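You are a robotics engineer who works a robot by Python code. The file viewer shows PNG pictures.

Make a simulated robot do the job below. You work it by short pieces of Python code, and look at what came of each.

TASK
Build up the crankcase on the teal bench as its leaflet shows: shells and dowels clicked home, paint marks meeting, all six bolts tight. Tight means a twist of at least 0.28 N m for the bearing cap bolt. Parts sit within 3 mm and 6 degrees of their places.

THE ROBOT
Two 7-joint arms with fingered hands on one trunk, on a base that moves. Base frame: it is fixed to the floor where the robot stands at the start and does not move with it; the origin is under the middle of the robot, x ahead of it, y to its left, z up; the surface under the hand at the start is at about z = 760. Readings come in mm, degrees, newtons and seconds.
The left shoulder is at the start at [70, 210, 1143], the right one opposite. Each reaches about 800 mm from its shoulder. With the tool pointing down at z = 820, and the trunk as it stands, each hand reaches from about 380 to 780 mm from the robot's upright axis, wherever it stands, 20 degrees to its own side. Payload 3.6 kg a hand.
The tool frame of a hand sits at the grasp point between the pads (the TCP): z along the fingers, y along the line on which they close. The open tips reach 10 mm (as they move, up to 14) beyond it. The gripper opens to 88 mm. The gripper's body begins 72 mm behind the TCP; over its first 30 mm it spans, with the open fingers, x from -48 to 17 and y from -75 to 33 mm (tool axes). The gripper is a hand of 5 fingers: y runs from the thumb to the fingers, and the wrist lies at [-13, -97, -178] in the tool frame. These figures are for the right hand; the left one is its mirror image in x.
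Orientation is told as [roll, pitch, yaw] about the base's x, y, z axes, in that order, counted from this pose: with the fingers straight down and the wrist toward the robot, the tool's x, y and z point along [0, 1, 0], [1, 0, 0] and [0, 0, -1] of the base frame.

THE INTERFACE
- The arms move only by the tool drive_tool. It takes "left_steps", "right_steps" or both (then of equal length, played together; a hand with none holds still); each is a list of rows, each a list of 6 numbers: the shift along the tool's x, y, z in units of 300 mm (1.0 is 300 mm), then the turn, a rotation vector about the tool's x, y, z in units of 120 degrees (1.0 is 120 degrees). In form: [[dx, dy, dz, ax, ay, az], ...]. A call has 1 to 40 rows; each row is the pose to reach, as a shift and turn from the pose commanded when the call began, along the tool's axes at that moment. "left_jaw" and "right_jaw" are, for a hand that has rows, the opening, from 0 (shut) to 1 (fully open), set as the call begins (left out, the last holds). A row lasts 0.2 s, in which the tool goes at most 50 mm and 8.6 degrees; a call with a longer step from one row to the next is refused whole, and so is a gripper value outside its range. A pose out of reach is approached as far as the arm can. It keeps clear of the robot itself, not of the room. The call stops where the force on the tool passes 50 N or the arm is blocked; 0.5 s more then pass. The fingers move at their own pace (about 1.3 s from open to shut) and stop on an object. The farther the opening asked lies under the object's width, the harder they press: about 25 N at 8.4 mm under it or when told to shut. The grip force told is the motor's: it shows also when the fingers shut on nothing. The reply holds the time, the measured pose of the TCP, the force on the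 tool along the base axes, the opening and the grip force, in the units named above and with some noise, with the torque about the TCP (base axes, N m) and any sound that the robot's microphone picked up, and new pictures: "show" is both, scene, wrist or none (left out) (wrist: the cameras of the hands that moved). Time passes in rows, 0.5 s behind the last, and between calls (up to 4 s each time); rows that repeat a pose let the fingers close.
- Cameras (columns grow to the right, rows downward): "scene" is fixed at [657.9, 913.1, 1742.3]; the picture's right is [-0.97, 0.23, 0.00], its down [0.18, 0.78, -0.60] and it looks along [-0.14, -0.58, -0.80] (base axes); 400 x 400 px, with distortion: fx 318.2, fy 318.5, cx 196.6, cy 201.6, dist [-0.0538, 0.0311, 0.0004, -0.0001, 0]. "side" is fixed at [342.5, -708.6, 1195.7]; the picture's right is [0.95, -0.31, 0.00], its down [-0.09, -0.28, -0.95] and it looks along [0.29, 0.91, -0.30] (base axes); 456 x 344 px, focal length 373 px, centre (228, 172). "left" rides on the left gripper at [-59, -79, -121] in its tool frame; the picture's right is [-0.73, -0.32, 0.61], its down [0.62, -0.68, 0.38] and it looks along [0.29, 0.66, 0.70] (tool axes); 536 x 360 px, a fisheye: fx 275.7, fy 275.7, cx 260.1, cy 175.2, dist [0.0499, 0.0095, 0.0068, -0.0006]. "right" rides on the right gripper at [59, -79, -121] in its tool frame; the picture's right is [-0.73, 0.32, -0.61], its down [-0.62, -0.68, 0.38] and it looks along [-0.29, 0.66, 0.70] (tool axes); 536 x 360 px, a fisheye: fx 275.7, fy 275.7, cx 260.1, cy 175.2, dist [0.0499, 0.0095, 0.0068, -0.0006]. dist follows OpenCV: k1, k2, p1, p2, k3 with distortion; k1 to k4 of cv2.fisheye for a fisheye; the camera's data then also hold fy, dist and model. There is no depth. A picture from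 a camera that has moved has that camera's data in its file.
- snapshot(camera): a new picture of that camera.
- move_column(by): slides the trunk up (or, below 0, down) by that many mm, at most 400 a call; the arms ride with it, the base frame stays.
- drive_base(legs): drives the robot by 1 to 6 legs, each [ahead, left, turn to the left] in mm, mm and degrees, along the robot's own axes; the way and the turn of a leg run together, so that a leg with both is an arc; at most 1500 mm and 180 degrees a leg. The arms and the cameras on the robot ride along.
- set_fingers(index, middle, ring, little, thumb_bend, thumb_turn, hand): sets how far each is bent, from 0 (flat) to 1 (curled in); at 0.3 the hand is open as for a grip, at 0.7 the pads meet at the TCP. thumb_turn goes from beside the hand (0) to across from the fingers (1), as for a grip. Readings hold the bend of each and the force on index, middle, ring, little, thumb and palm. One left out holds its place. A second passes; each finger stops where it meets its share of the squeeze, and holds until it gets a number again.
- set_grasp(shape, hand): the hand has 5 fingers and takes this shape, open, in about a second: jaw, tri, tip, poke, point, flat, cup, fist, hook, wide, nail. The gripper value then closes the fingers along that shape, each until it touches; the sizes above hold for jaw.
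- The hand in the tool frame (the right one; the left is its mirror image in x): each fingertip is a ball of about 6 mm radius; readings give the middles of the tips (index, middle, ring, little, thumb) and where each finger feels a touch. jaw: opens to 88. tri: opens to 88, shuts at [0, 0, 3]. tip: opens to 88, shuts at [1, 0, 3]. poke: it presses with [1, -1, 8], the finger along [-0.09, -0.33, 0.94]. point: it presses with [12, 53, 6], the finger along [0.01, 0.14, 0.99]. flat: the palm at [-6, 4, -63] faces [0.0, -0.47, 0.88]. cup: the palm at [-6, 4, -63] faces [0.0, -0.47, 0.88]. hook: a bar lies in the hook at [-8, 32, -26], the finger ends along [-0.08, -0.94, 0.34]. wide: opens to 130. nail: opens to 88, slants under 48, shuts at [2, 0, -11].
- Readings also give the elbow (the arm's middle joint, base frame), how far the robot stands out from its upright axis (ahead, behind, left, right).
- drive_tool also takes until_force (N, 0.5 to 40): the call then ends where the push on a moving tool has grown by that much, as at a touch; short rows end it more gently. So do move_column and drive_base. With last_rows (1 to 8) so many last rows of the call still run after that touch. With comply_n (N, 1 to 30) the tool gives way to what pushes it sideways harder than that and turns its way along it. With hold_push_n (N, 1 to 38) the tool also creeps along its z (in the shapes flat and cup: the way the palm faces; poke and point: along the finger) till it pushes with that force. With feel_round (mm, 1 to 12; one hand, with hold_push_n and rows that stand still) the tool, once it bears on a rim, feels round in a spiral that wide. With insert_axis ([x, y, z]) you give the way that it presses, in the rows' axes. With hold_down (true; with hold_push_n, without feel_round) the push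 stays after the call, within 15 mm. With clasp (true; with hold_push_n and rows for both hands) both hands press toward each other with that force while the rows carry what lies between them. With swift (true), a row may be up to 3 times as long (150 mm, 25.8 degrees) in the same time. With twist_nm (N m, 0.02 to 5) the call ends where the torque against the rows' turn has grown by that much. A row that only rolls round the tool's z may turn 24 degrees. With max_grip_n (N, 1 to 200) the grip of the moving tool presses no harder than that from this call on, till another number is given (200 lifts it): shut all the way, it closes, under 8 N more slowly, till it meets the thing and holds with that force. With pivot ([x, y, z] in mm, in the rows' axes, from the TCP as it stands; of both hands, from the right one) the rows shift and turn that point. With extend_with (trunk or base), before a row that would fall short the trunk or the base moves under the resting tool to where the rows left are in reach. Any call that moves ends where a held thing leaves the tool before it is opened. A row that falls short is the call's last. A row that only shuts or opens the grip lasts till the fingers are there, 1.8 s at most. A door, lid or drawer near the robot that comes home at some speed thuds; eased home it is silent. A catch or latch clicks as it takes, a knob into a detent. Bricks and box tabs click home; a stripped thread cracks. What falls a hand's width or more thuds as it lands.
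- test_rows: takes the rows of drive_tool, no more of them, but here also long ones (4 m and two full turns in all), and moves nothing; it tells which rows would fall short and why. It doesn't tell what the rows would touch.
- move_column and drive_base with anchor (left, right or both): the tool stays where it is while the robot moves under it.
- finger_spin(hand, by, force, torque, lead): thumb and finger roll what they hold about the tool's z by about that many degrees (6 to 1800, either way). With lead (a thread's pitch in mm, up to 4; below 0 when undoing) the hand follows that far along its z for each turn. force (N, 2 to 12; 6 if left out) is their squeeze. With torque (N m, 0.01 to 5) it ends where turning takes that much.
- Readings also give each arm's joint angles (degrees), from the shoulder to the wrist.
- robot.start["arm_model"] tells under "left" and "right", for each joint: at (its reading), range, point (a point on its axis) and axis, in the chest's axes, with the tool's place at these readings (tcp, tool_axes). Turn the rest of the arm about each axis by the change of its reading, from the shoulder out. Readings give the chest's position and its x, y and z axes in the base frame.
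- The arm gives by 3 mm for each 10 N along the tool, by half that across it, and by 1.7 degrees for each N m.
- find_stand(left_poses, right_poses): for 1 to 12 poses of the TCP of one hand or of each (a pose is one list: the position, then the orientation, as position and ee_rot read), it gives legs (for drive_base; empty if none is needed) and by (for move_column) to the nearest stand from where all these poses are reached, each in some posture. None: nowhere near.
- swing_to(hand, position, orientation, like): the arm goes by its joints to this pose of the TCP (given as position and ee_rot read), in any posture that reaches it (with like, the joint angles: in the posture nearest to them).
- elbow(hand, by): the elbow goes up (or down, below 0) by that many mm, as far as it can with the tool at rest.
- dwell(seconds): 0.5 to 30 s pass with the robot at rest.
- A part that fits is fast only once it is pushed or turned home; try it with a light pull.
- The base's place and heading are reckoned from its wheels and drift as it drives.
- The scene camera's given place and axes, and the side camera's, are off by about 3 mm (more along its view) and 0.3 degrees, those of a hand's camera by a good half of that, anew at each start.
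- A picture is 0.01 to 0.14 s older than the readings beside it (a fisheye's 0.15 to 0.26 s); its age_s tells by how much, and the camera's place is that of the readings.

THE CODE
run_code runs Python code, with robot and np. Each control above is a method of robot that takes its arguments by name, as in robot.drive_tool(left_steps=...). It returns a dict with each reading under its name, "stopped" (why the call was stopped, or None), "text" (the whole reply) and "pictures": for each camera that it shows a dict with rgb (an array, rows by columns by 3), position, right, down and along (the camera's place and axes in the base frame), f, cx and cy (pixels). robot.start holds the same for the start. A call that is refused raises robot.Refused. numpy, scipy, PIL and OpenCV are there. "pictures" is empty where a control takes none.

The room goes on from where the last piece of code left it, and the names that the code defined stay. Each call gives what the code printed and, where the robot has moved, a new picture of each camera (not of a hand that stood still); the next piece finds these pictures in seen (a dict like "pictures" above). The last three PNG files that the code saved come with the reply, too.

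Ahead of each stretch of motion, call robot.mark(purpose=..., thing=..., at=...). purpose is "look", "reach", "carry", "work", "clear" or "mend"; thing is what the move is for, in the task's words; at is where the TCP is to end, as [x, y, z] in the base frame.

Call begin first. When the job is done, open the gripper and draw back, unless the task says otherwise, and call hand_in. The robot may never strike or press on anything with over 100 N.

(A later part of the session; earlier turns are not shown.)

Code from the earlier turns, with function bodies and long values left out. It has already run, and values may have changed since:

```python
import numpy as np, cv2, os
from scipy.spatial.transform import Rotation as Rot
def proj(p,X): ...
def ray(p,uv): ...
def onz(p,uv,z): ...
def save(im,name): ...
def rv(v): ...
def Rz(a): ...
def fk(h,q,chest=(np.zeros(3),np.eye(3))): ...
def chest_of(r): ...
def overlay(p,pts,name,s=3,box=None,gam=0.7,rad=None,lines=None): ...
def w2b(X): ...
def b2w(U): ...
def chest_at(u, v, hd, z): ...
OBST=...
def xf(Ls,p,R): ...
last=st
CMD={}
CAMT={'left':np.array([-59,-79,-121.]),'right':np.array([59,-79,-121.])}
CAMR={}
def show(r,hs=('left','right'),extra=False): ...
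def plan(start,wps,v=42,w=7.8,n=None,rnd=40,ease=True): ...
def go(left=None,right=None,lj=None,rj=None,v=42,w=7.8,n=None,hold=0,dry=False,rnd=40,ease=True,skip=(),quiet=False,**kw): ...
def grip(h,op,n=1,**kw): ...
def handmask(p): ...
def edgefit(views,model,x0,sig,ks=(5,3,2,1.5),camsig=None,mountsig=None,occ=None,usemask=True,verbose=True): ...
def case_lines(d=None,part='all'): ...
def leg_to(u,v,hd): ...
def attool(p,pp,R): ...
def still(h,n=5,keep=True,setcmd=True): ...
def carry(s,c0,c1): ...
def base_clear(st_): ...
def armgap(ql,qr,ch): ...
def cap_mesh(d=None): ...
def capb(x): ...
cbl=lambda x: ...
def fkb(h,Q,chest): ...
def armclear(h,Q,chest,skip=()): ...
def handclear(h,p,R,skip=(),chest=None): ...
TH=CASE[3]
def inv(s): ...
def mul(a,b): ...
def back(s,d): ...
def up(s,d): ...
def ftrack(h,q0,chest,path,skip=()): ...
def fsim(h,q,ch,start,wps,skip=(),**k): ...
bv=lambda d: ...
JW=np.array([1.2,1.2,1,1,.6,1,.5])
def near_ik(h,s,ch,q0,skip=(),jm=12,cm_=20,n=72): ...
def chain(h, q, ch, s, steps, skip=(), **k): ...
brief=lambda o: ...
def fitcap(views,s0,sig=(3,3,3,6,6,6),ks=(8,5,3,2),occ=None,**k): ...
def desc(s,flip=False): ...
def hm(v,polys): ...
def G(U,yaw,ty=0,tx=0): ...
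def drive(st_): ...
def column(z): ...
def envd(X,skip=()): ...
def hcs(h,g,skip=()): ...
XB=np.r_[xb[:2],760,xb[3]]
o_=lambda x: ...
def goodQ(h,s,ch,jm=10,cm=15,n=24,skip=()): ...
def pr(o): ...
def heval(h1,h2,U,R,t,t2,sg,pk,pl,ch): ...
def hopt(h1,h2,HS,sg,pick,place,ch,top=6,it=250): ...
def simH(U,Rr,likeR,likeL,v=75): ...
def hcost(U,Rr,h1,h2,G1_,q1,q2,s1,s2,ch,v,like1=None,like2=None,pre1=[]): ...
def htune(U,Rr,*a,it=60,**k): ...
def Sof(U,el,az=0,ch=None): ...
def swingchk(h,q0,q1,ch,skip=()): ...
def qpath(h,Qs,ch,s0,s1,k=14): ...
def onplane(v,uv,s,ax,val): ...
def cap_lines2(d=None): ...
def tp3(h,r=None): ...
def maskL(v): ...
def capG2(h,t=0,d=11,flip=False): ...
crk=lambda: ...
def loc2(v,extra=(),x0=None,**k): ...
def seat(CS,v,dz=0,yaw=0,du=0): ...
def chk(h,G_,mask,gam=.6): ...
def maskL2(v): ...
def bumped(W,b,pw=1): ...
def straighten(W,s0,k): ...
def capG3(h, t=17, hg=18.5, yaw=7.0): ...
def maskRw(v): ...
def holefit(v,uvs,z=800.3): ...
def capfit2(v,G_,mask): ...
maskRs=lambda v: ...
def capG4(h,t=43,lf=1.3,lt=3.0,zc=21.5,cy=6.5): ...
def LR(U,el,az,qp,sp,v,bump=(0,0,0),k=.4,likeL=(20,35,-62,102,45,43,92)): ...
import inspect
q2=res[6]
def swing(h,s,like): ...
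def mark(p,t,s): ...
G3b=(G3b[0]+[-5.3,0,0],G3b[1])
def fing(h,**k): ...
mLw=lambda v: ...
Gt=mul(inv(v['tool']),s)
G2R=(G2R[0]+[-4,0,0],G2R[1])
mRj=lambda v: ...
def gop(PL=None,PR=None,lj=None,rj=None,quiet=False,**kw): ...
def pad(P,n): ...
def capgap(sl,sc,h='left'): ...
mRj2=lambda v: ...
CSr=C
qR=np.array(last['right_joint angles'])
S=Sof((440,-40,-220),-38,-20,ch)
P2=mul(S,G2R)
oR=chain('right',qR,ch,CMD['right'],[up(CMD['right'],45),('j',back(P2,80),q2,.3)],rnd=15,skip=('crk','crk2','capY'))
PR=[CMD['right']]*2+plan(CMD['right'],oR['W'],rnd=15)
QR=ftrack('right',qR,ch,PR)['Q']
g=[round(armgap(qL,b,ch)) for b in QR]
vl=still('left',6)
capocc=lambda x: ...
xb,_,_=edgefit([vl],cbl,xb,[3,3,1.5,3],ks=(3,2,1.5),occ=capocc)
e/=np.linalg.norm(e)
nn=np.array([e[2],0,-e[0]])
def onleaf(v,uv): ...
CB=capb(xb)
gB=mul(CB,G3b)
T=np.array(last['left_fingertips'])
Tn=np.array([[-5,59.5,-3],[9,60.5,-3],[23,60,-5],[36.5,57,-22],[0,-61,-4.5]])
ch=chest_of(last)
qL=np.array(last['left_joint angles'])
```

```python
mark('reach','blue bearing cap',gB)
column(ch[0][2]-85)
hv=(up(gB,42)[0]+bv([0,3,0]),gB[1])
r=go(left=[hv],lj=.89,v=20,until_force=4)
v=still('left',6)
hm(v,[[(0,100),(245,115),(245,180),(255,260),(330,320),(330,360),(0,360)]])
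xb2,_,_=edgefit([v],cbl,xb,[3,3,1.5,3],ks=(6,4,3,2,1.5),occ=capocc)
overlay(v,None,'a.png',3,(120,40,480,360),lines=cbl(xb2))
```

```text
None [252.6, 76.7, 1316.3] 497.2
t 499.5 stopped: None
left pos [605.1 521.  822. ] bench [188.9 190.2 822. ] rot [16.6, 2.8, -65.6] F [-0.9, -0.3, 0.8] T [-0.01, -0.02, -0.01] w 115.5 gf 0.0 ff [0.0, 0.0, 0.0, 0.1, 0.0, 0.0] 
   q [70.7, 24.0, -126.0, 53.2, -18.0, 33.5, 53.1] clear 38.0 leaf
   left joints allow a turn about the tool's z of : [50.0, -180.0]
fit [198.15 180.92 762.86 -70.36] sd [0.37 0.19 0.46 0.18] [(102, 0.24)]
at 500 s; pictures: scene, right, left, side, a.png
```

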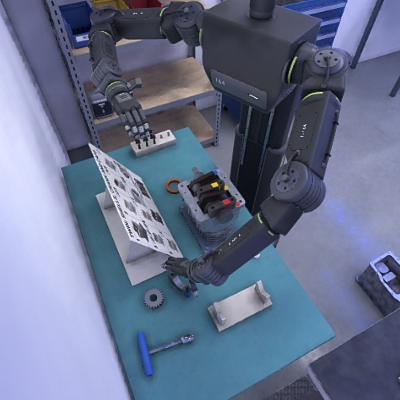

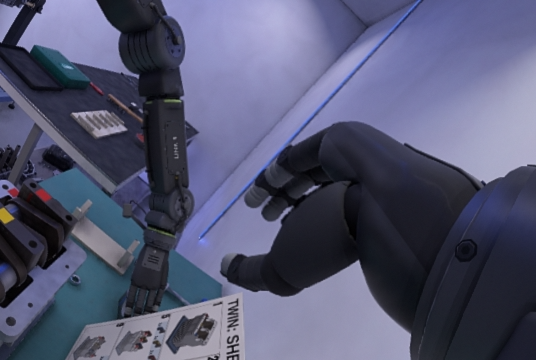

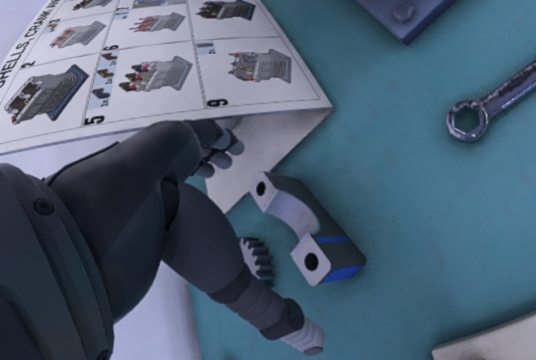

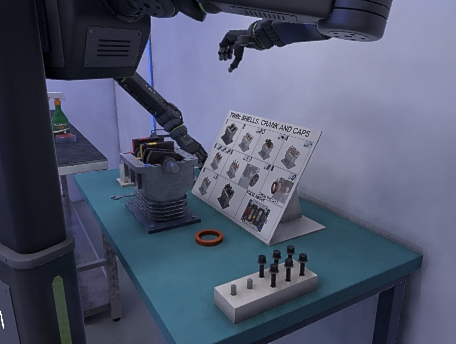

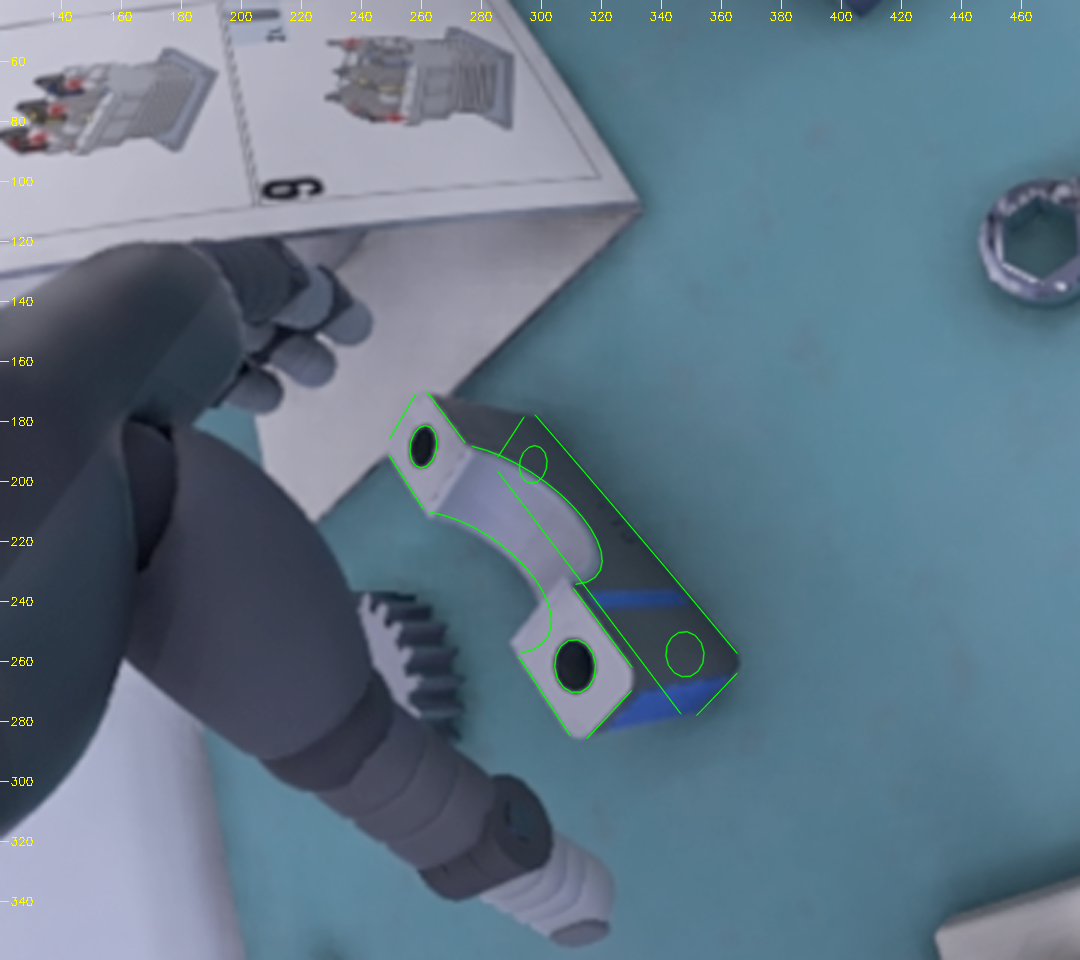

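```python
CB=capb(xb2);G3c=(G3b[0]+[-1,0,0],G3b[1]);gB=mul(CB,G3c)
r=go(left=[up(gB,22),gB],v=16,rnd=5,until_force=5)
if not r['stopped']:
    r=grip('left',.52);ff=r['left_finger forces']
    if ff[4]>18 and ff[1]>7 and 74<r['left_gripper_width']<92:
        mark('carry','blue bearing cap',up(gB,100))
        go(left=[up(CMD['left'],14)],v=5,ease=False,quiet=True)
v=still('left',5);show(last,['left'],True)
s=capfit2(v,Gt,mLw);Gtb=mul(inv(v['tool']),s);GL=inv(Gtb);desc(s,True);print(GL[0].round(1),Rot.from_matrix(GL[1]@G3b[1].T).as_rotvec(degrees=True).round(1))
```

```text
t 502.6 stopped: None
left pos [606.3 517.7 780.5] bench [189.3 186.7 780.5] rot [16.9, 1.7, -65.6] F [-0.1, 0.9, 0.1] T [0.0, -0.01, -0.02] w 115.5 gf 0.0 ff [0.0, 0.0, 0.1, 0.0, 0.0, 0.0] 
   q [61.4, 18.1, -120.7, 37.1, -16.1, 39.5, 46.2] clear 34.0 leaf
   left joints allow a turn about the tool's z of : [10.0, -180.0]
t 504.1 stopped: None
left pos [605.3 519.4 780.6] bench [188.7 188.6 780.6] rot [16.7, 1.9, -65.8] F [-1.9, 1.6, 4.1] T [0.04, 0.09, 0.0] w 83.3 gf 24.6 ff [3.2, 19.1, 10.7, 0.0, 32.6, 0.0] 
   q [61.6, 18.3, -120.9, 37.3, -16.2, 39.6, 46.4] clear 34.0 leaf
   tips [[-5.9, 31.2, 6.1], [10.2, 58.4, 0.9], [24.8, 56.1, -1.6], [35.6, 42.6, -13.5], [-1.4, -43.1, 3.4]] bend [0.43, 0.25, 0.26, 0.37, 0.35, 0.96]
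   left_mean force : [-0.3, 0.74, 1.88]
   left_touch : [[-2.6, 31.5, 7.3], [10.7, 54.8, 0.4], [25.2, 51.8, -7.4], None, [-1.8, -35.6, -17.9]]
   right_mean force : [-0.12, 0.09, 0.27]
   left joints allow a turn about the tool's z of : [10.0, -180.0]
t 505.7 stopped: None
left pos [605.1 517.9 795.3] bench [188.2 187.2 795.3] rot [16.8, 1.8, -65.6] F [-0.5, 0.2, -3.2] T [0.01, 0.05, 0.02] w 82.3 gf 24.5 ff [3.5, 20.8, 12.4, 0.0, 32.9, 0.0] 
   q [64.7, 21.2, -122.2, 44.4, -17.1, 36.7, 48.6] clear 35.0 leaf
   tips [[-4.8, 30.4, 6.1], [10.5, 57.1, 1.2], [22.4, 55.8, -3.3], [35.6, 42.6, -13.5], [0.5, -42.8, 3.7]] bend [0.43, 0.25, 0.26, 0.38, 0.36, 0.98]
   left_mean force : [-0.17, 0.31, -3.93]
   left_touch : [[-1.0, 30.5, 6.4], [8.7, 53.6, 1.1], [23.3, 53.4, -7.4], None, [0.0, -36.6, -20.0]]
   right_mean force : [0.14, 0.03, -0.01]
   _dw : True
fit [ 0.64  0.48 -0.87  4.25 -0.97 -0.12] sd [0.42 0.53 0.53 0.72 0.53 0.5 ] [(50, 0.31)]
[199.5 179.5 813.1] yaw,pitch,roll [-68.5   0.1   1.9]
[-12.1   7.5  17.6] [-2.   0.6  1.8]
at 506 s; pictures: scene, left, side, a.png
```

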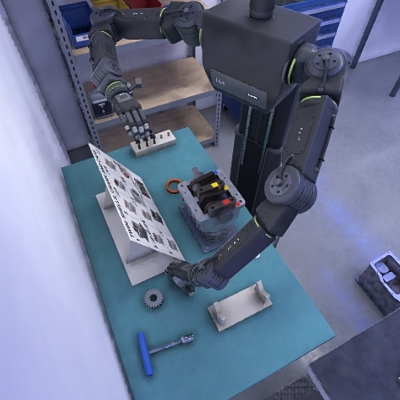

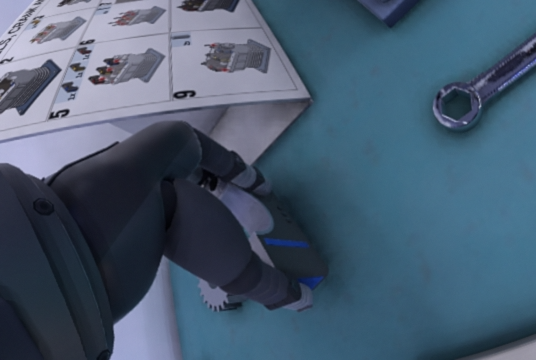

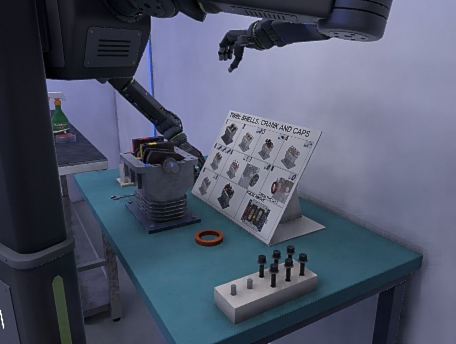

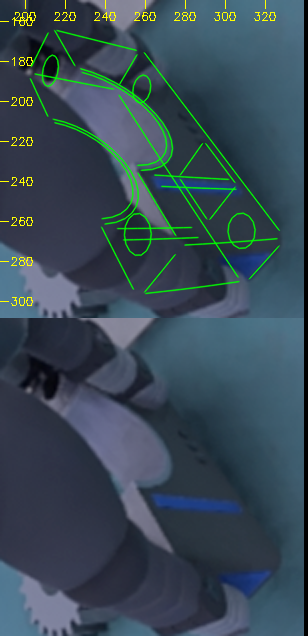

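```python
r=fing('left',index=.24)
v=still('left',5)
s=capfit2(v,Gtb,mLw);Gtb=mul(inv(v['tool']),s);GL=inv(Gtb);desc(s,True);print(GL[0].round(1),Rot.from_matrix(GL[1]@G3b[1].T).as_rotvec(degrees=True).round(1),last['left_finger forces'],last['left_mean force'])
ch=chest_of(last);c2=(np.r_[ch[0][:2],1400.],ch[1]);dz=1400-ch[0][2]
S=Sof((440,-40,-220),-38,-20,c2);P1=mul(S,GL)
qL=np.array(last['left_joint angles']);qR=np.array(last['right_joint angles']);s0=up(CMD['left'],dz)
for stg in (0,.3):
  for bump in ((0,0,0),(-20,20,30)):
    l0=(s0[0]+bv([-10,10,70]),s0[1])
    o=chain('left',qL,c2,s0,[l0,('j',P1,[57,31,-108,91,64,63,95],stg)],rnd=20);W=o['W'][:1]+bumped(o['W'][1:],bump);o=fsim('left',qL,c2,s0,W,rnd=20)
    print(stg,bump,brief(o),min(round(armgap(a,qR,c2)) for a in o['Q']),min(round(float(min(x.min() for x in envd(mul(w,Gtb)[0][None]+np.array([[-46,0,38],[46,0,38],[46,0,0],[-46,0,0]])@mul(w,Gtb)[1].T).values()))) for w in W))
```

```text
t 506.8 stopped: None
left pos [605.2 517.8 795.2] bench [188.3 187.1 795.2] rot [16.9, 1.8, -65.6] F [-0.1, -0.1, -3.3] T [-0.01, 0.04, 0.04] w 83.8 gf 31.8 ff [0.1, 20.0, 12.3, 0.0, 31.9, 0.0] 
   q [64.7, 21.2, -122.2, 44.4, -17.1, 36.7, 48.6] clear 35.0 leaf
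   tips [[-5.3, 54.1, -0.1], [8.9, 56.8, 0.8], [23.6, 55.1, -1.8], [35.6, 42.6, -13.5], [0.1, -43.5, 2.4]] bend [0.27, 0.25, 0.26, 0.38, 0.36, 0.97]
   left_mean force : [-0.12, 0.03, -3.86]
   left_touch : [None, [8.9, 53.3, 1.0], [23.3, 52.2, -8.7], None, [-0.9, -36.7, -19.0]]
   right_mean force : [-0.06, -0.12, 0.25]
fit [-1.14  0.9  -0.26 -1.22 -0.58  0.12] sd [0.5  0.47 0.58 0.64 0.56 0.47] [(49, 0.27)]
[198.  180.3 813.1] yaw,pitch,roll [-68.6   0.6   0.7]
[-10.8   6.3  18.1] [-0.8  1.1  1.7] [0.0, 19.5, 12.1, 0.0, 31.2, 0.0] [0.01, 0.18, -3.77]
0 (0, 0, 0) {'q': [45, 31, -92, 90, 54, 56, 102], 'jm': 20.0, 'c': 50.0, 'hc': 52.0, 'err': 0.6, 'n': 23.0} 140 39
0 (-20, 20, 30) {'q': [46, 31, -94, 90, 56, 57, 101], 'jm': 20.0, 'c': 52.0, 'hc': 53.0, 'err': 0.6, 'n': 23.0} 140 43
0.3 (0, 0, 0) {'q': [46, 31, -94, 90, 56, 56, 101], 'jm': 20.0, 'c': 51.0, 'hc': 53.0, 'err': 0.6, 'n': 23.0} 140 49
0.3 (-20, 20, 30) {'q': [48, 31, -96, 90, 58, 58, 100], 'jm': 20.0, 'c': 52.0, 'hc': 53.0, 'err': 0.6, 'n': 23.0} 140 49
at 507 s; pictures: scene, side, a.png
```

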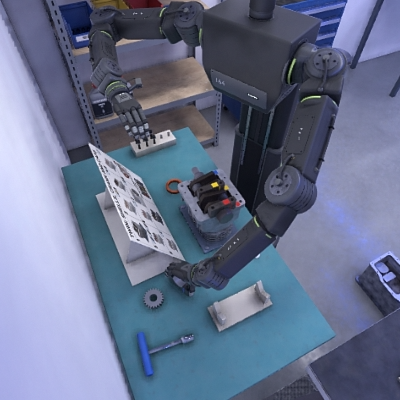

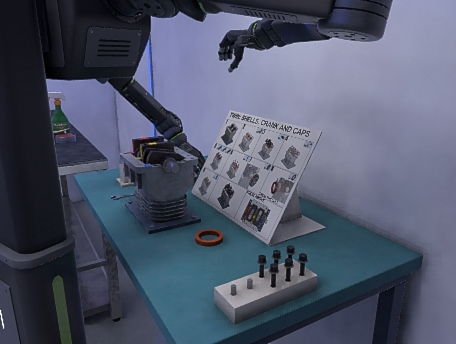

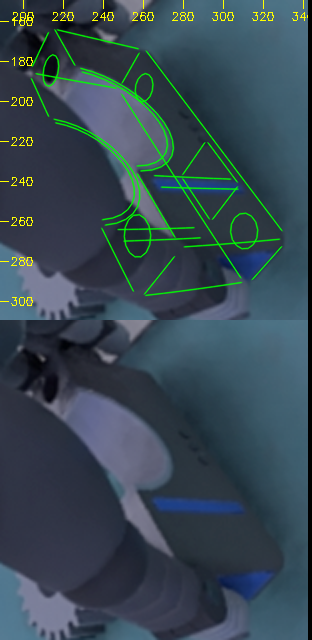

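```python
mark('carry','blue bearing cap',P1)
r=column(1400)
if not r['stopped'] and r['left_finger forces'][4]>15:
    ch=chest_of(last);S=Sof((440,-40,-220),-38,-20,ch);P1=mul(S,GL);P2=mul(S,G2R);s0=CMD['left'];qL=np.array(last['left_joint angles'])
    l0=(s0[0]+bv([-10,10,70]),s0[1])
    o=chain('left',qL,ch,s0,[l0,('j',P1,[57,31,-108,91,64,63,95],.3)],rnd=20);W=o['W'][:1]+bumped(o['W'][1:],(-10,10,15))
    r=go(left=W,right=[back(P2,80)],rj=.45,rnd=20,v=40,w=7.2)
vr=still('right',6);vl=still('left',6);show(last,['left'],True)
sl=mul(vl['tool'],Gtb)
hm(vl,[[(0,100),(245,115),(262,165),(255,176),(222,176),(205,185),(235,210),(252,255),(296,278),(316,297),(318,360),(0,360)],[(320,235),(335,160),(420,160),(420,360),(340,360),(335,265),(320,260)]])
mRj(vr)
cv2.fillPoly(vr['mask'],[np.array([(115,205),(143,210),(141,232),(115,240)],np.int32),np.array([(200,232),(245,250),(242,262),(200,243)],np.int32)],1)
sA,Ls,_=fitcap([vl],sl,sig=(3,3,3,8,4,4),ks=(8,5,3,2));E=mul(inv(sl),sA);print('L',E[0].round(1),Rot.from_matrix(E[1]).as_rotvec(degrees=True).round(1))
sB,LsB,_=fitcap([vr],mul(sA,(np.array([-1.5,-2.7,3]),np.eye(3))),sig=(4,4,4,5,3,3),ks=(6,4,3,2));E=mul(inv(sl),sB);print('R',E[0].round(1),Rot.from_matrix(E[1]).as_rotvec(degrees=True).round(1))
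save(np.hstack([overlay(vl,None,None,4,(190,150,350,320),lines=Ls),overlay(vr,None,None,4,(110,160,290,330),lines=LsB)]),'a.png')
```

```text
None [252.3, 76.7, 1398.2] 508.9
t 514.3 stopped: None
left pos [ 618.   299.6 1194.6] bench [ 154.   -28.8 1194.6] rot [-125.8, -6.4, 24.2] F [0.2, 0.3, -3.1] T [0.04, 0.05, 0.0] w 84.1 gf 31.6 ff [0.0, 19.5, 11.8, 0.0, 31.8, 0.1] 
   q [46.4, 31.3, -94.4, 91.1, 56.5, 56.3, 100.0] clear 52.0 capR
right pos [ 641.9  245.  1263.3] bench [ 165.6  -87.3 1263.3] rot [0.1, -38.2, 107.2] F [-0.6, 0.4, 0.2] T [0.01, -0.01, -0.02] w 38.0 gf 0.0 ff [0.0, 0.1, 0.0, 0.0, 0.1, 0.1] 
   q [58.5, 74.7, -66.7, 130.2, 126.4, -21.6, -49.3] clear 158.0 self
   left_touch : [None, [9.8, 52.9, 3.0], [23.1, 52.3, -7.4], None, [-0.6, -37.1, -18.4]]
   left joints allow a turn about the tool's z of : [40.0, -70.0]
   right joints allow a turn about the tool's z of : [0.0, -170.0]
t 514.8 stopped: None
left pos [ 618.   299.6 1194.7] bench [ 154.   -28.8 1194.7] rot [-125.9, -6.5, 24.1] F [-0.8, -0.3, -2.7] T [-0.03, 0.07, 0.01] w 84.1 gf 30.8 ff [0.0, 19.5, 11.8, 0.0, 31.7, 0.1] 
   q [46.4, 31.3, -94.4, 91.1, 56.5, 56.3, 100.0] clear 52.0 capR
   tips [[-5.7, 54.9, -0.7], [10.1, 56.7, 1.9], [23.6, 55.1, -1.8], [35.6, 42.6, -13.5], [2.3, -43.4, 1.8]] bend [0.27, 0.26, 0.26, 0.38, 0.36, 0.98]
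   left_mean force : [-0.17, -0.26, -3.94]
   left_touch : [None, [10.1, 53.1, 1.9], [23.6, 52.4, -7.8], None, [0.1, -36.5, -19.4]]
   right_mean force : [-0.45, 0.04, 0.11]
   _dw : True
fit [-1.15 -0.06 -1.17  5.56 -1.75  1.2 ] sd [0.37 0.38 0.45 0.46 0.52 0.34] [(93, 0.33)]
L [-1.2 -0.1 -1.2] [ 5.6 -1.7  1.2]
fit [ 0.54  0.3  -0.14  0.06  1.89 -1.56] sd [0.41 0.3  1.13 0.51 0.57 0.32] [(147, 0.47)]
R [-2.1 -2.7  1.4] [ 5.6  0.2 -0.3]
at 515 s; pictures: scene, right, left, side, a.png
```

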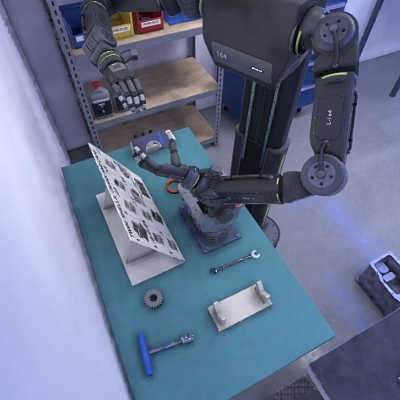

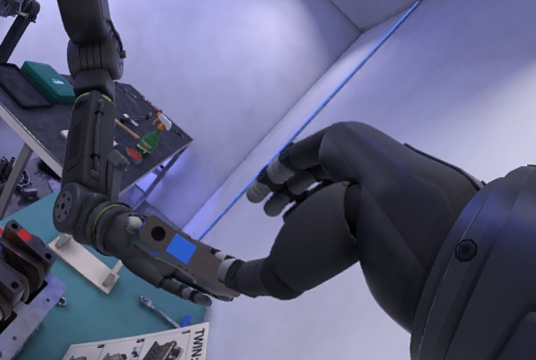

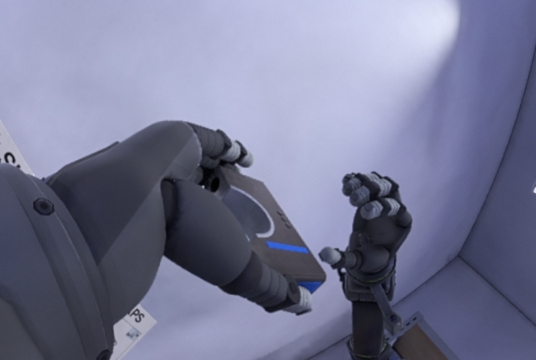

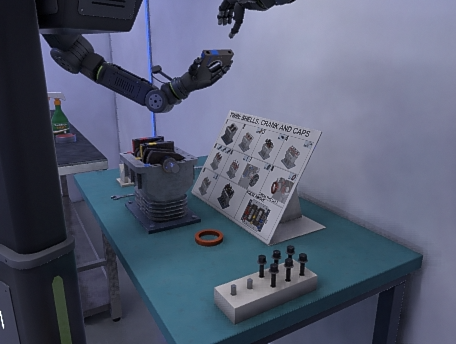

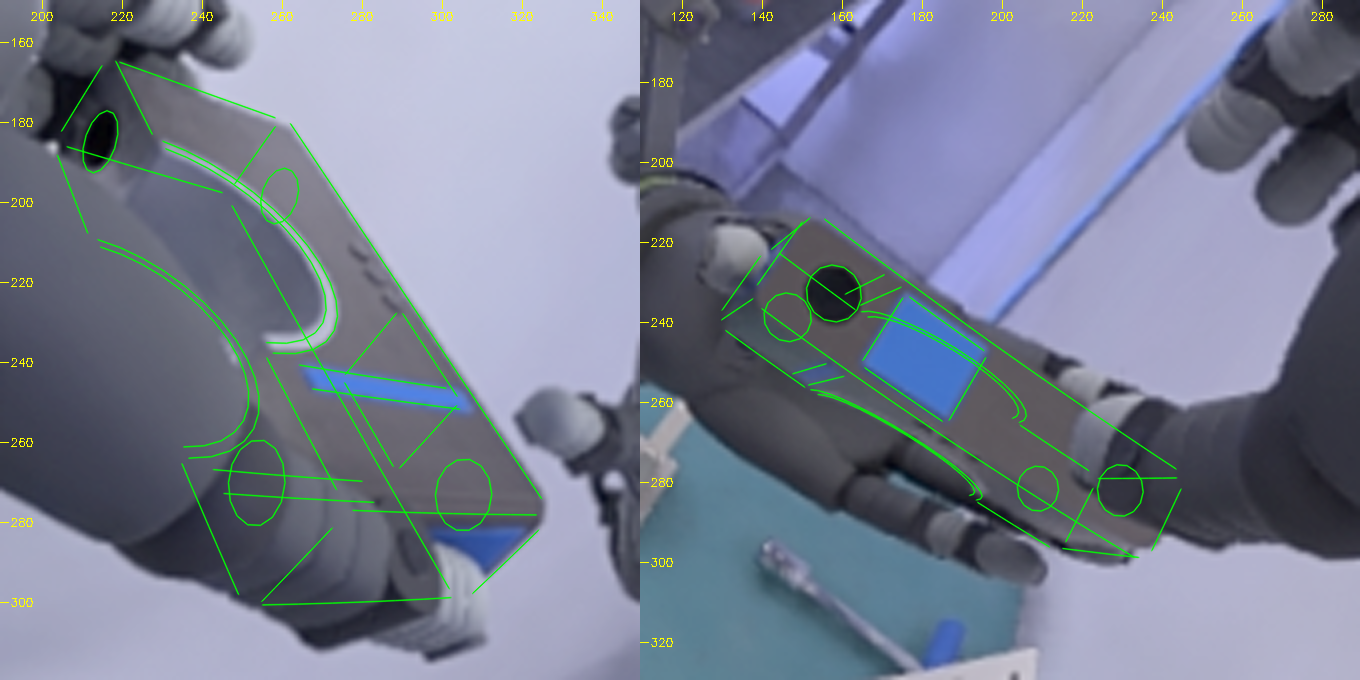

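```python
sM=(sB[0]+sB[1]@[0.0,1.0,-2.4],Rot.from_matrix([sA[1],sB[1]]).mean().as_matrix()@rv([-1,0,-.8]))
P2=mul(sM,G2R);mark('reach','blue bearing cap',P2)
r=go(right=[back(P2,25),P2],v=24,rnd=10,until_force=4)
vr=still('right',6)
mRj(vr);cv2.fillPoly(vr['mask'],[np.array([(150,170),(185,172),(182,200),(150,205)],np.int32)],1)
sB,LsB,_=fitcap([vr],sM,sig=(3,3,3,4,3,3),ks=(4,3,2,1.5))
GR=mul(inv(sB),vr['tool']);e=GR[0]-G2R[0];er=Rot.from_matrix(GR[1]@G2R[1].T).as_rotvec(degrees=True);print(e.round(1),er.round(1))
if not r['stopped'] and abs(e[1])<2 and abs(e[2])<2 and np.abs(er).max()<3.5:
    r=grip('right',.08);ff=r['right_finger forces']
    if 14<r['right_gripper_width']<23 and ff[4]>14:
        mark('clear','blue bearing cap',CMD['left'])
        grip('left',.9)
        vr=still('right',6);show(last,['right'],True);mRj2(vr)
        sB,LsB,_=fitcap([vr],mul(vr['tool'],inv(GR)),sig=(3,3,3,4,3,3),ks=(5,3,2,1.5))
        GR=mul(inv(sB),vr['tool']);print(GR[0].round(1),Rot.from_matrix(GR[1]@G2R[1].T).as_rotvec(degrees=True).round(1))
overlay(vr,None,'a.png',5,(140,140,320,310),lines=LsB)
```

```text
t 518.6 stopped: None
right pos [ 627.7  286.5 1197.4] bench [ 160.6  -43.7 1197.4] rot [-0.4, -42.5, 107.0] F [0.2, 0.6, 0.6] T [-0.03, -0.03, 0.02] w 38.0 gf 0.0 ff [0.0, 0.0, 0.0, 0.1, 0.1, 0.0] 
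   q [46.0, 63.8, -66.9, 124.6, 124.4, -13.2, -61.1] clear 150.0 self
   left_touch : [None, [9.9, 52.5, 2.5], [23.5, 52.2, -7.7], None, [-0.1, -36.8, -18.5]]
   right joints allow a turn about the tool's z of : [10.0, -260.0]
fit [ 0.37 -0.55  1.36 -0.21  0.51  0.15] sd [0.37 0.43 0.62 0.61 0.55 0.52] [(105, 0.33)]
[-0.2 -0.3 -0.4] [ 0.1 -0.5 -0.2]
t 520.6 stopped: None
right pos [ 626.5  287.7 1198.4] bench [ 159.7  -42.3 1198.4] rot [-0.5, -42.5, 107.0] F [0.0, 1.8, 0.2] T [0.09, -0.07, 0.09] w 16.2 gf 25.2 ff [11.6, 6.1, 3.5, 1.9, 21.5, 0.0] 
   q [45.9, 63.6, -66.7, 124.4, 124.5, -13.5, -61.3] clear 151.0 self
   tips [[6.5, 13.8, 3.1], [-9.0, 14.2, 2.8], [-22.9, 14.0, -0.2], [-35.4, 14.1, -10.5], [1.6, -13.5, 1.5]] bend [0.64, 0.63, 0.63, 0.65, 0.62, 1.0]
   left_mean force : [-0.1, -0.53, -4.38]
   left_touch : [None, [9.8, 52.1, 1.8], [24.1, 52.5, -8.4], None, [1.1, -36.9, -18.7]]
   right_mean force : [0.02, 0.45, 0.63]
   right_touch : [[6.2, 11.7, 2.5], [-8.4, 11.0, 3.5], [-22.7, 10.3, 0.0], [-34.7, 9.8, -10.4], [-0.1, -9.6, 1.2]]
   right joints allow a turn about the tool's z of : [10.0, -260.0]
t 522.3 stopped: None
left pos [ 618.4  300.1 1194.7] bench [ 154.5  -28.4 1194.7] rot [-125.9, -6.5, 24.1] F [0.7, -0.1, 0.1] T [-0.03, 0.01, -0.03] w 117.0 gf 0.0 ff [0.0, 0.0, 0.0, 0.0, 0.1, 0.1] 
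   q [46.4, 31.2, -94.4, 90.9, 56.5, 56.4, 100.1] clear 52.0 capR
   tips [[-4.4, 64.0, -6.7], [9.6, 64.2, -6.0], [22.5, 65.2, -8.7], [36.6, 61.0, -26.4], [-0.1, -64.9, -6.4]] bend [0.19, 0.2, 0.18, 0.07, 0.01, 1.0]
   left_mean force : [-0.86, -0.33, -1.3]
   right_mean force : [0.46, 0.3, 0.25]
   right_touch : [[7.2, 11.3, 3.4], [-8.6, 9.4, 2.6], [-23.4, 8.6, -0.3], [-35.6, 6.4, -10.0], [0.9, -10.0, 0.5]]
   left joints allow a turn about the tool's z of : [40.0, -70.0]
t 522.8 stopped: None
right pos [ 626.5  288.  1197.3] bench [ 159.8  -42.  1197.3] rot [-0.2, -42.5, 106.7] F [-1.1, 0.5, 0.4] T [-0.02, 0.03, 0.02] w 15.2 gf 24.5 ff [11.2, 4.6, 2.3, 0.5, 21.6, 0.0] 
   q [46.0, 63.6, -67.0, 124.4, 124.3, -13.2, -61.0] clear 151.0 self
   tips [[6.5, 13.8, 3.1], [-9.5, 12.8, 2.9], [-22.2, 12.9, -0.5], [-35.7, 11.6, -10.1], [1.2, -13.2, 2.3]] bend [0.63, 0.64, 0.65, 0.67, 0.62, 1.0]
   left_mean force : [0.47, -0.08, -0.08]
   right_mean force : [-0.22, 0.25, -0.21]
   right_touch : [[6.5, 10.8, 3.2], [-10.5, 9.6, 2.8], [-22.3, 9.1, -0.3], [-35.1, 6.8, -9.3], [1.3, -9.0, 0.2]]
   _dw : True
fit [-1.24 -0.61 -0.25 -0.43  0.27 -2.81] sd [0.34 0.49 0.63 0.51 0.51 0.54] [(100, 0.3)]
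[-3.1 -0.1 30.2] [ 0.5 -0.7  2.7]
at 523 s; pictures: scene, right, left, side, a.png
```

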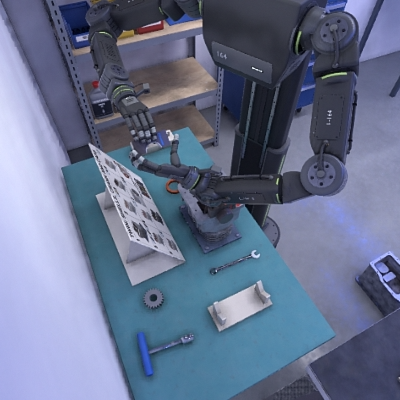

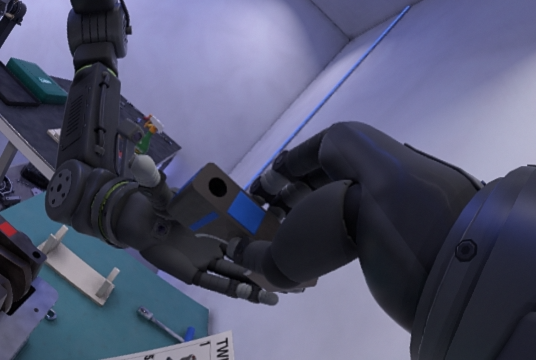

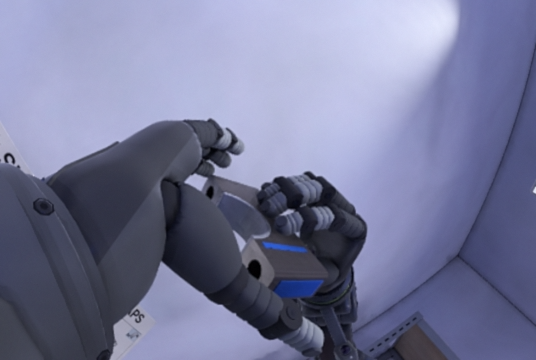

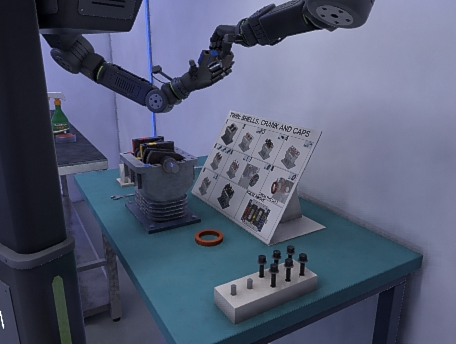

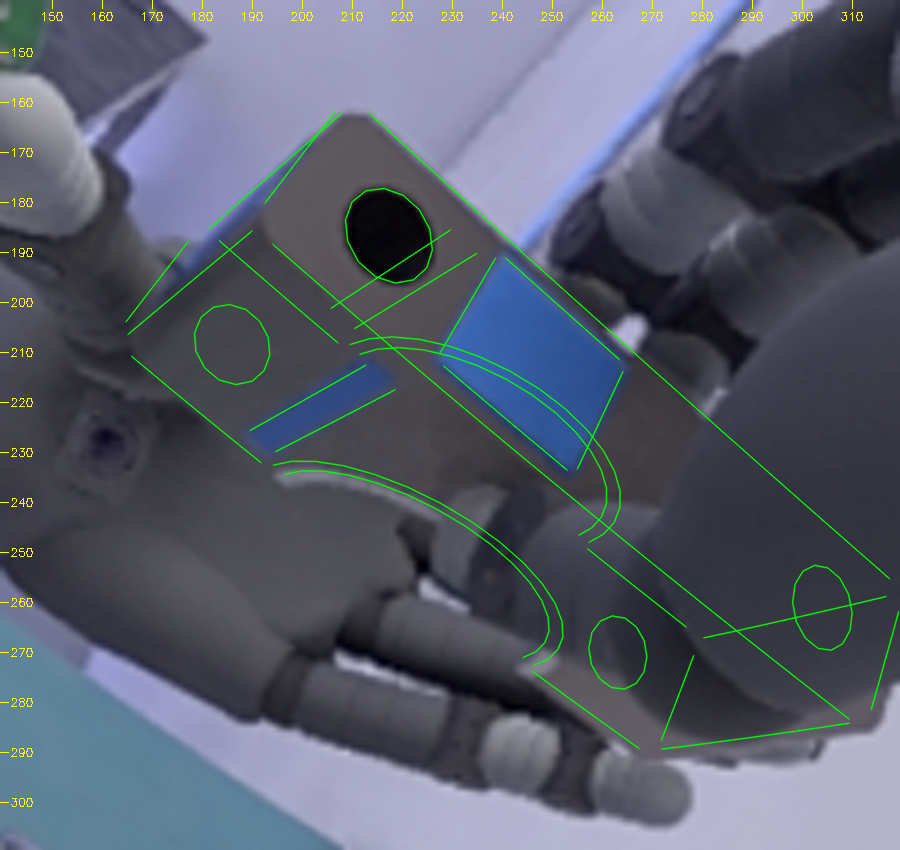

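```python
ch=chest_of(last)
BH=[(u,v) for v in (75,0,-75) for u in (-34,34)]
def bestm(h,s,c,skip=('crk','crk2','capR','capY','capB','block')):
    Q,m=goodQ(h,s,c,jm=2,skip=skip)
    if not len(Q): return 0,None
    i=m.argmax();return int(m[i]),Q[i]
for z in (1400,1340):
    c=(np.r_[ch[0][:2],z],ch[1]);print('trunk',z)
    for yaw in (0,30,60,75,90,105,120):
        pk=[bestm('right',G([u,v,zz],yaw),c)[0] for u,v in ((20,-440),(110,-480)) for zz in (835,920)]
        pl=[bestm('right',G([u,v,zz],yaw),c)[0] for u,v in ((-34,-75),(34,75)) for zz in (977,1050)]
        print(yaw,pk,pl)
```

```text
trunk 1400
0 [22, 11, 34, 19] [0, 0, 0, 0]
30 [32, 14, 45, 22] [11, 0, 7, 6]
60 [47, 13, 46, 41] [11, 0, 20, 19]
75 [48, 9, 53, 45] [11, 0, 29, 25]
90 [44, 23, 48, 21] [13, 0, 35, 32]
105 [46, 34, 41, 13] [15, 4, 39, 36]
120 [50, 18, 34, 31] [18, 7, 38, 38]
trunk 1340
0 [19, 0, 28, 14] [0, 0, 0, 0]
30 [28, 11, 38, 22] [0, 0, 6, 7]
60 [30, 17, 36, 31] [0, 0, 19, 19]
75 [33, 20, 18, 35] [0, 0, 25, 24]
90 [37, 22, 19, 38] [0, 0, 32, 26]
105 [34, 23, 39, 41] [5, 0, 37, 30]
120 [20, 24, 34, 37] [9, 0, 39, 35]
at 523 s; pictures: none, as the robot has not moved
```

```python
out=[]
for (u,v,hd) in [(-330,-170,25),(-400,-170,25),(-330,-240,25),(-400,-240,25),(-400,-300,25),(-330,-300,35),(-400,-120,10),(-400,-200,10),(-330,-100,10)]:
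  for z in (1400,1340):
    c=chest_at(u,v,hd,z)
    for yaw in (45,75,100):
        pk=[bestm('right',G([a,b,zz],yaw),c)[0] for a,b,zz in ((20,-440,835),(110,-480,835),(20,-440,920))]
        pl=[bestm('right',G([a,b,zz],yaw),c)[0] for a,b,zz in ((-34,-75,977),(-34,-75,1050),(34,75,977))]
        out.append((min(pk+pl),u,v,hd,z,yaw,pk,pl))
for o in sorted(out,reverse=True)[:16]: print(o)
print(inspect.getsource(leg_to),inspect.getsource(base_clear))
```

```text
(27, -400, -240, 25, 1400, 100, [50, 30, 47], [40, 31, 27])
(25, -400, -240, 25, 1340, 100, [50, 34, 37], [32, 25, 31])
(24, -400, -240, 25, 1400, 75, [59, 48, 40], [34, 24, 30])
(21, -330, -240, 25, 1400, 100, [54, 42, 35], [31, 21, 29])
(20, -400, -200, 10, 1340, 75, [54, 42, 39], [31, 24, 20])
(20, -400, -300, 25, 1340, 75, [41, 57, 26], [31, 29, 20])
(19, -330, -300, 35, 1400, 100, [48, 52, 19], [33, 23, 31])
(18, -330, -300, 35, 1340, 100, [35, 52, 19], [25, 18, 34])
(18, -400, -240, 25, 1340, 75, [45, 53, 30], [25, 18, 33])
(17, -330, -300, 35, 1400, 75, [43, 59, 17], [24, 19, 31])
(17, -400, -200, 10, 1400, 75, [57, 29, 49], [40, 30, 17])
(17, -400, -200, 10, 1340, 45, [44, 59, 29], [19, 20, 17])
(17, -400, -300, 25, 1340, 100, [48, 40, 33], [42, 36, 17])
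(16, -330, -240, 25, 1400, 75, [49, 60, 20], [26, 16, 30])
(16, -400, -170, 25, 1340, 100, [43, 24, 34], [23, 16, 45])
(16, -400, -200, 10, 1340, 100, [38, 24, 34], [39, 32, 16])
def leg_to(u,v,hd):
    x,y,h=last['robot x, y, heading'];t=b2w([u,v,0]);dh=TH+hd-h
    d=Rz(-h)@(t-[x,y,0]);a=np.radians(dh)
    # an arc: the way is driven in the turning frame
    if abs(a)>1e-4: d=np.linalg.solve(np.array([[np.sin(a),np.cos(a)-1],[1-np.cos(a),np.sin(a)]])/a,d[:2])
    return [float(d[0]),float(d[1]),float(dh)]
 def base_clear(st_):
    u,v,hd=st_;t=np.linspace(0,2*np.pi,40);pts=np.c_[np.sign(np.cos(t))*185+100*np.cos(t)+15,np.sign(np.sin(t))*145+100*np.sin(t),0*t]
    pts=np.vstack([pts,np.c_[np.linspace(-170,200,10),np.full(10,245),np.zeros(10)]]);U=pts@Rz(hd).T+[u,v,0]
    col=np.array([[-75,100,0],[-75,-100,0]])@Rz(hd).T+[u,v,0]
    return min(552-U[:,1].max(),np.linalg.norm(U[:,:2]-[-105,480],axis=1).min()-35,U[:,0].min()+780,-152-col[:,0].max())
at 523 s; pictures: none, as the robot has not moved
```

```python
NB=(-400,-240,25);print(base_clear(NB),leg_to(*NB))
cN=chest_at(*NB,1400)
OBST['capB']=([-47,-86,930],[47,-64,970])
# right work postures
WP=[]
for u,v in ((-34,-75),(34,-75),(-34,75),(34,75)):
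    for zz in (977,1060):
        q=near_ik('right',G([u,v,zz],95),cN,np.array([35,29,-86,100,22,-45,25.]),skip=('crk','crk2','capR','capY','capB'));WP.append(q)
print(np.array(WP).round())
vv=dict(vl)
def campix(h,s,X):
    p=attool(dict(vl if h=='left' else vr),*s);return proj(p,X),p['position']
```

```text
64.70435014925829 [-160.8475273904349, -1.3357502670026544, 0.08914963671192311]
[[ 43.  34. -78. 105.  50. -47.  -2.]
 [ 51.  37. -77. 116.  55. -56.   5.]
 [ 48.  34. -77.  93.  65. -45. -17.]
 [ 51.  37. -69. 104.  66. -56. -11.]
 [ 48.   6. -76.  74.  52. -49.  -7.]
 [ 59.  10. -79.  86.  57. -55.   3.]
 [ 53.   5. -75.  60.  66. -46. -23.]
 [ 60.   9. -74.  73.  66. -55. -13.]]
at 523 s; pictures: none, as the robot has not moved
```

```python
qL=np.array(last['left_joint angles']);qR=np.array(last['right_joint angles'])
rng=np.random.default_rng(1);N_=60000
Q=np.c_[rng.uniform(-20,100,N_),rng.uniform(5,90,N_),rng.uniform(-130,-20,N_),rng.uniform(50,125,N_),rng.uniform(-100,80,N_),rng.uniform(5,62,N_),rng.uniform(-20,140,N_)]
p,R,P=fkb('left',Q,cN);cp=p+R@CAMT['left'];Rc=R@CAMR['left'];X=b2w([0,0,975.])
d=np.einsum('nij,ni->nj',Rc,X-cp);dist=np.linalg.norm(d,axis=1);th=np.arccos(d[:,2]/dist);ph=np.arctan2(d[:,1],d[:,0])
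px=260+276*th*np.cos(ph);py=175+276*th*np.sin(ph);U=w2b(cp);dv=np.array([0,0,975.])-U
az=np.degrees(np.arctan2(dv[:,1],dv[:,0]));el=np.degrees(np.arcsin(dv[:,2]/dist))
ok=(dist>200)&(dist<340)&(px>345)&(px<450)&(py>80)&(py<260)&(np.abs(az)<62)&(el<-8)&(el>-36)
print(ok.sum());out=[]
for i in np.where(ok)[0]:
    if handclear('left',p[i],R[i],(),cN)[0]<60 or armclear('left',Q[i:i+1],cN)[0]<40: continue
    g=min(armgap(Q[i],q,cN) for q in WP)
    if g<60: continue
    out.append((round(np.linalg.norm((Q[i]-qL)*JW)),Q[i].round().astype(int).tolist(),w2b(p[i]).round().tolist(),U[i].round().tolist(),round(dist[i]),round(az[i]),round(el[i]),round(px[i]),round(py[i]),round(g)))
for o in sorted(out)[:12]: print(o)
```

```text
204
(45, [48, 55, -118, 78, 77, 53, 63], [-95.0, 158.0, 957.0], [-226.0, 173.0, 1041.0], 292, -37, -13, 438, 228, 102)
(46, [25, 58, -89, 84, 58, 51, 65], [-122.0, 107.0, 976.0], [-260.0, 134.0, 1042.0], 300, -27, -13, 365, 220, 82)
(50, [38, 64, -94, 78, 33, 38, 86], [-129.0, 189.0, 960.0], [-242.0, 216.0, 1063.0], 336, -42, -15, 431, 160, 132)
(51, [41, 61, -110, 90, 66, 34, 56], [-154.0, 102.0, 923.0], [-257.0, 128.0, 1037.0], 294, -26, -12, 392, 101, 115)
(51, [63, 52, -128, 77, 56, 40, 91], [-80.0, 139.0, 962.0], [-177.0, 191.0, 1072.0], 278, -47, -20, 408, 196, 73)
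(52, [34, 54, -84, 62, 10, 59, 106], [-118.0, 149.0, 974.0], [-226.0, 226.0, 1055.0], 330, -45, -14, 348, 175, 87)
(53, [63, 52, -123, 79, 61, 33, 68], [-49.0, 149.0, 961.0], [-158.0, 171.0, 1070.0], 252, -47, -22, 442, 183, 65)
(57, [37, 70, -95, 99, 47, 28, 83], [-136.0, 108.0, 1003.0], [-241.0, 154.0, 1109.0], 316, -33, -25, 353, 186, 82)
(57, [41, 63, -86, 76, 23, 57, 34], [-74.0, 187.0, 1046.0], [-226.0, 221.0, 1053.0], 326, -44, -14, 422, 171, 84)
(59, [37, 59, -107, 105, 76, 16, 122], [-159.0, -9.0, 953.0], [-214.0, 108.0, 1040.0], 248, -27, -15, 435, 136, 139)
(59, [75, 48, -128, 69, 39, 44, 87], [1.0, 170.0, 1035.0], [-115.0, 215.0, 1129.0], 288, -62, -32, 432, 247, 77)
(62, [17, 60, -71, 77, 39, 49, 55], [-123.0, 173.0, 972.0], [-268.0, 176.0, 1027.0], 325, -33, -9, 421, 178, 114)
at 523 s; pictures: none, as the robot has not moved
```

```python
qP=np.array([34,62,-94,88,54,42,68.]);pP,RP,_,_=fk('left',qP,cN);sP=(pP,RP);desc(sP)
print(campix('left',sP,b2w([[u,v,978] for u,v in BH]))[0].round(),w2b(campix('left',sP,b2w([[0,0,978]]))[1]).round(),hcs('left',sP),min(armgap(qP,q,cN) for q in WP))
ch=chest_of(last)
for a in np.linspace(0,1,5):
    c=((1-a)*ch[0]+a*cN[0],ch[1]);sL=carry(CMD['left'],ch,c);print(hcs('left',sL)[0],armclear('left',qL[None],c).round())
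def planB(sL,sR,c):
    l0=back(sL,40);l0=(l0[0]+bv([0,15,0]),l0[1]);FB=mul(seat(CSr,-75),GR)
    oL=chain('left',qL,c,sL,[l0,('j',sP,qP,.2)],rnd=15);oL['W']=oL['W'][:1]+bumped(oL['W'][1:],(0,20,30))
    r0=back(sR,25);oR=chain('right',qR,c,sR,[r0,('j',up(FB,120),WP[1],.3),up(FB,55)],rnd=15)
    PL=plan(sL,oL['W'],rnd=15,n=15);PR=[sR]*2+plan(sR,[r0],n=3)+[r0]*3+plan(r0,oR['W'][1:],rnd=15,n=12);n=max(len(PL),len(PR));PL=pad(PL,n);PR=pad(PR,n)
    a=ftrack('left',qL,c,PL);b=ftrack('right',qR,c,PR);print(brief(a),brief(b))
    print([capgap(x,mul(y,inv(GR))) for x,y in zip(PL,PR)]);print([round(armgap(x,y,c)) for x,y in zip(a['Q'],b['Q'])]);return PL,PR,FB
_=planB(carry(CMD['left'],ch,cN),carry(CMD['right'],ch,cN),cN)
```

```text
[-109.6  119.8  988.7] yaw,pitch,roll [ 91.8  65.8 150.5]
[[315. 204.]
 [307. 174.]
 [385. 231.]
 [365. 198.]
 [438. 252.]
 [412. 218.]] [-239.  152. 1069.] [(89.5, 'case', 13), (90.5, 'capR', 12), (95.0, 'crk2', 13)] 70.69958292505248
(51.8, 'capR', 0) [52.]
(52.0, 'capR', 0) [52.]
(52.8, 'capR', 0) [53.]
(55.8, 'crk', 0) [56.]
(67.7, 'capY', 0) [68.]
{'q': [37, 62, -98, 88, 56, 43, 67], 'jm': 19.0, 'c': 52.0, 'hc': 59.0, 'err': 0.8, 'n': 20.0} {'q': [67, 37, -101, 106, 55, -36, 13], 'jm': 18.0, 'c': 188.0, 'hc': 71.0, 'err': 0.8, 'n': 20.0}
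[8, 31, 60, 88, 112, 131, 152, 173, 187, 192, 199, 207, 218, 223, 220, 212, 204, 196, 193, 192]
[75, 103, 137, 167, 192, 212, 233, 254, 265, 264, 265, 267, 269, 266, 258, 245, 233, 221, 215, 213]
at 523 s; pictures: none, as the robot has not moved
```

```python
FB=mul(seat(CSr,-75),GR);mark('carry','blue bearing cap',FB)
r=drive(NB);ch=chest_of(last);print(w2b(ch[0]),r['right_finger forces'])
qL=np.array(last['left_joint angles']);qR=np.array(last['right_joint angles'])
pP,RP,_,_=fk('left',qP,ch);sP=(pP,RP)
PL,PR,FB=planB(CMD['left'],CMD['right'],ch)
if not r['stopped'] and r['right_finger forces'][4]>14:
    r=gop(PL,PR)
    CS=CSr
    v=still('right',6);mRj2(v)
    overlay(v,None,'a.png',3,(40,60,330,360),lines=xf(case_lines(None,'all'),*CS))
```

```text
None [124.1, -24.8, 37.5] 524.7
[-398.11263189 -238.23056826 1398.5       ] [10.6, 4.7, 2.8, 0.8, 21.7, 0.0]
{'q': [37, 62, -98, 88, 56, 43, 67], 'jm': 19.0, 'c': 50.0, 'hc': 57.0, 'err': 0.8, 'n': 20.0} {'q': [67, 37, -101, 107, 55, -36, 13], 'jm': 18.0, 'c': 188.0, 'hc': 71.0, 'err': 0.8, 'n': 20.0}
[8, 31, 60, 88, 112, 131, 152, 173, 187, 192, 200, 208, 219, 224, 221, 213, 205, 197, 194, 193]
[75, 102, 136, 167, 192, 212, 233, 254, 265, 265, 266, 267, 271, 268, 259, 246, 234, 222, 216, 214]
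t 530.0 stopped: None
left pos [329.9 391.9 985.1] bench [-107.6  123.2  985.1] rot [-68.8, -11.4, 41.3] F [0.5, 0.2, 0.8] T [-0.01, 0.0, -0.01] w 116.7 gf 0.1 ff [0.0, 0.1, 0.0, 0.0, 0.0, 0.1] 
   q [36.5, 62.5, -97.4, 89.1, 56.1, 42.6, 66.6] clear 91.0 case
right pos [ 473.1  223.8 1015.5] bench [  -3.8  -71.8 1015.5] rot [-0.7, -0.5, 105.3] F [0.9, -0.8, -3.8] T [-0.02, -0.01, -0.02] w 14.7 gf 23.3 ff [10.9, 4.7, 3.1, 0.7, 19.5, 0.0] 
   q [64.6, 37.8, -97.9, 108.0, 54.5, -38.0, 11.9] clear 72.0 capB
   right_touch : [[6.1, 11.2, 3.8], [-8.6, 10.3, 2.7], [-23.5, 9.4, 0.4], [-35.1, 9.8, -6.3], [-0.9, -9.1, 1.2]]
   left joints allow a turn about the tool's z of : [50.0, -40.0]
   right joints allow a turn about the tool's z of : [60.0, -170.0]
at 531 s; pictures: scene, right, left, side, a.png
```

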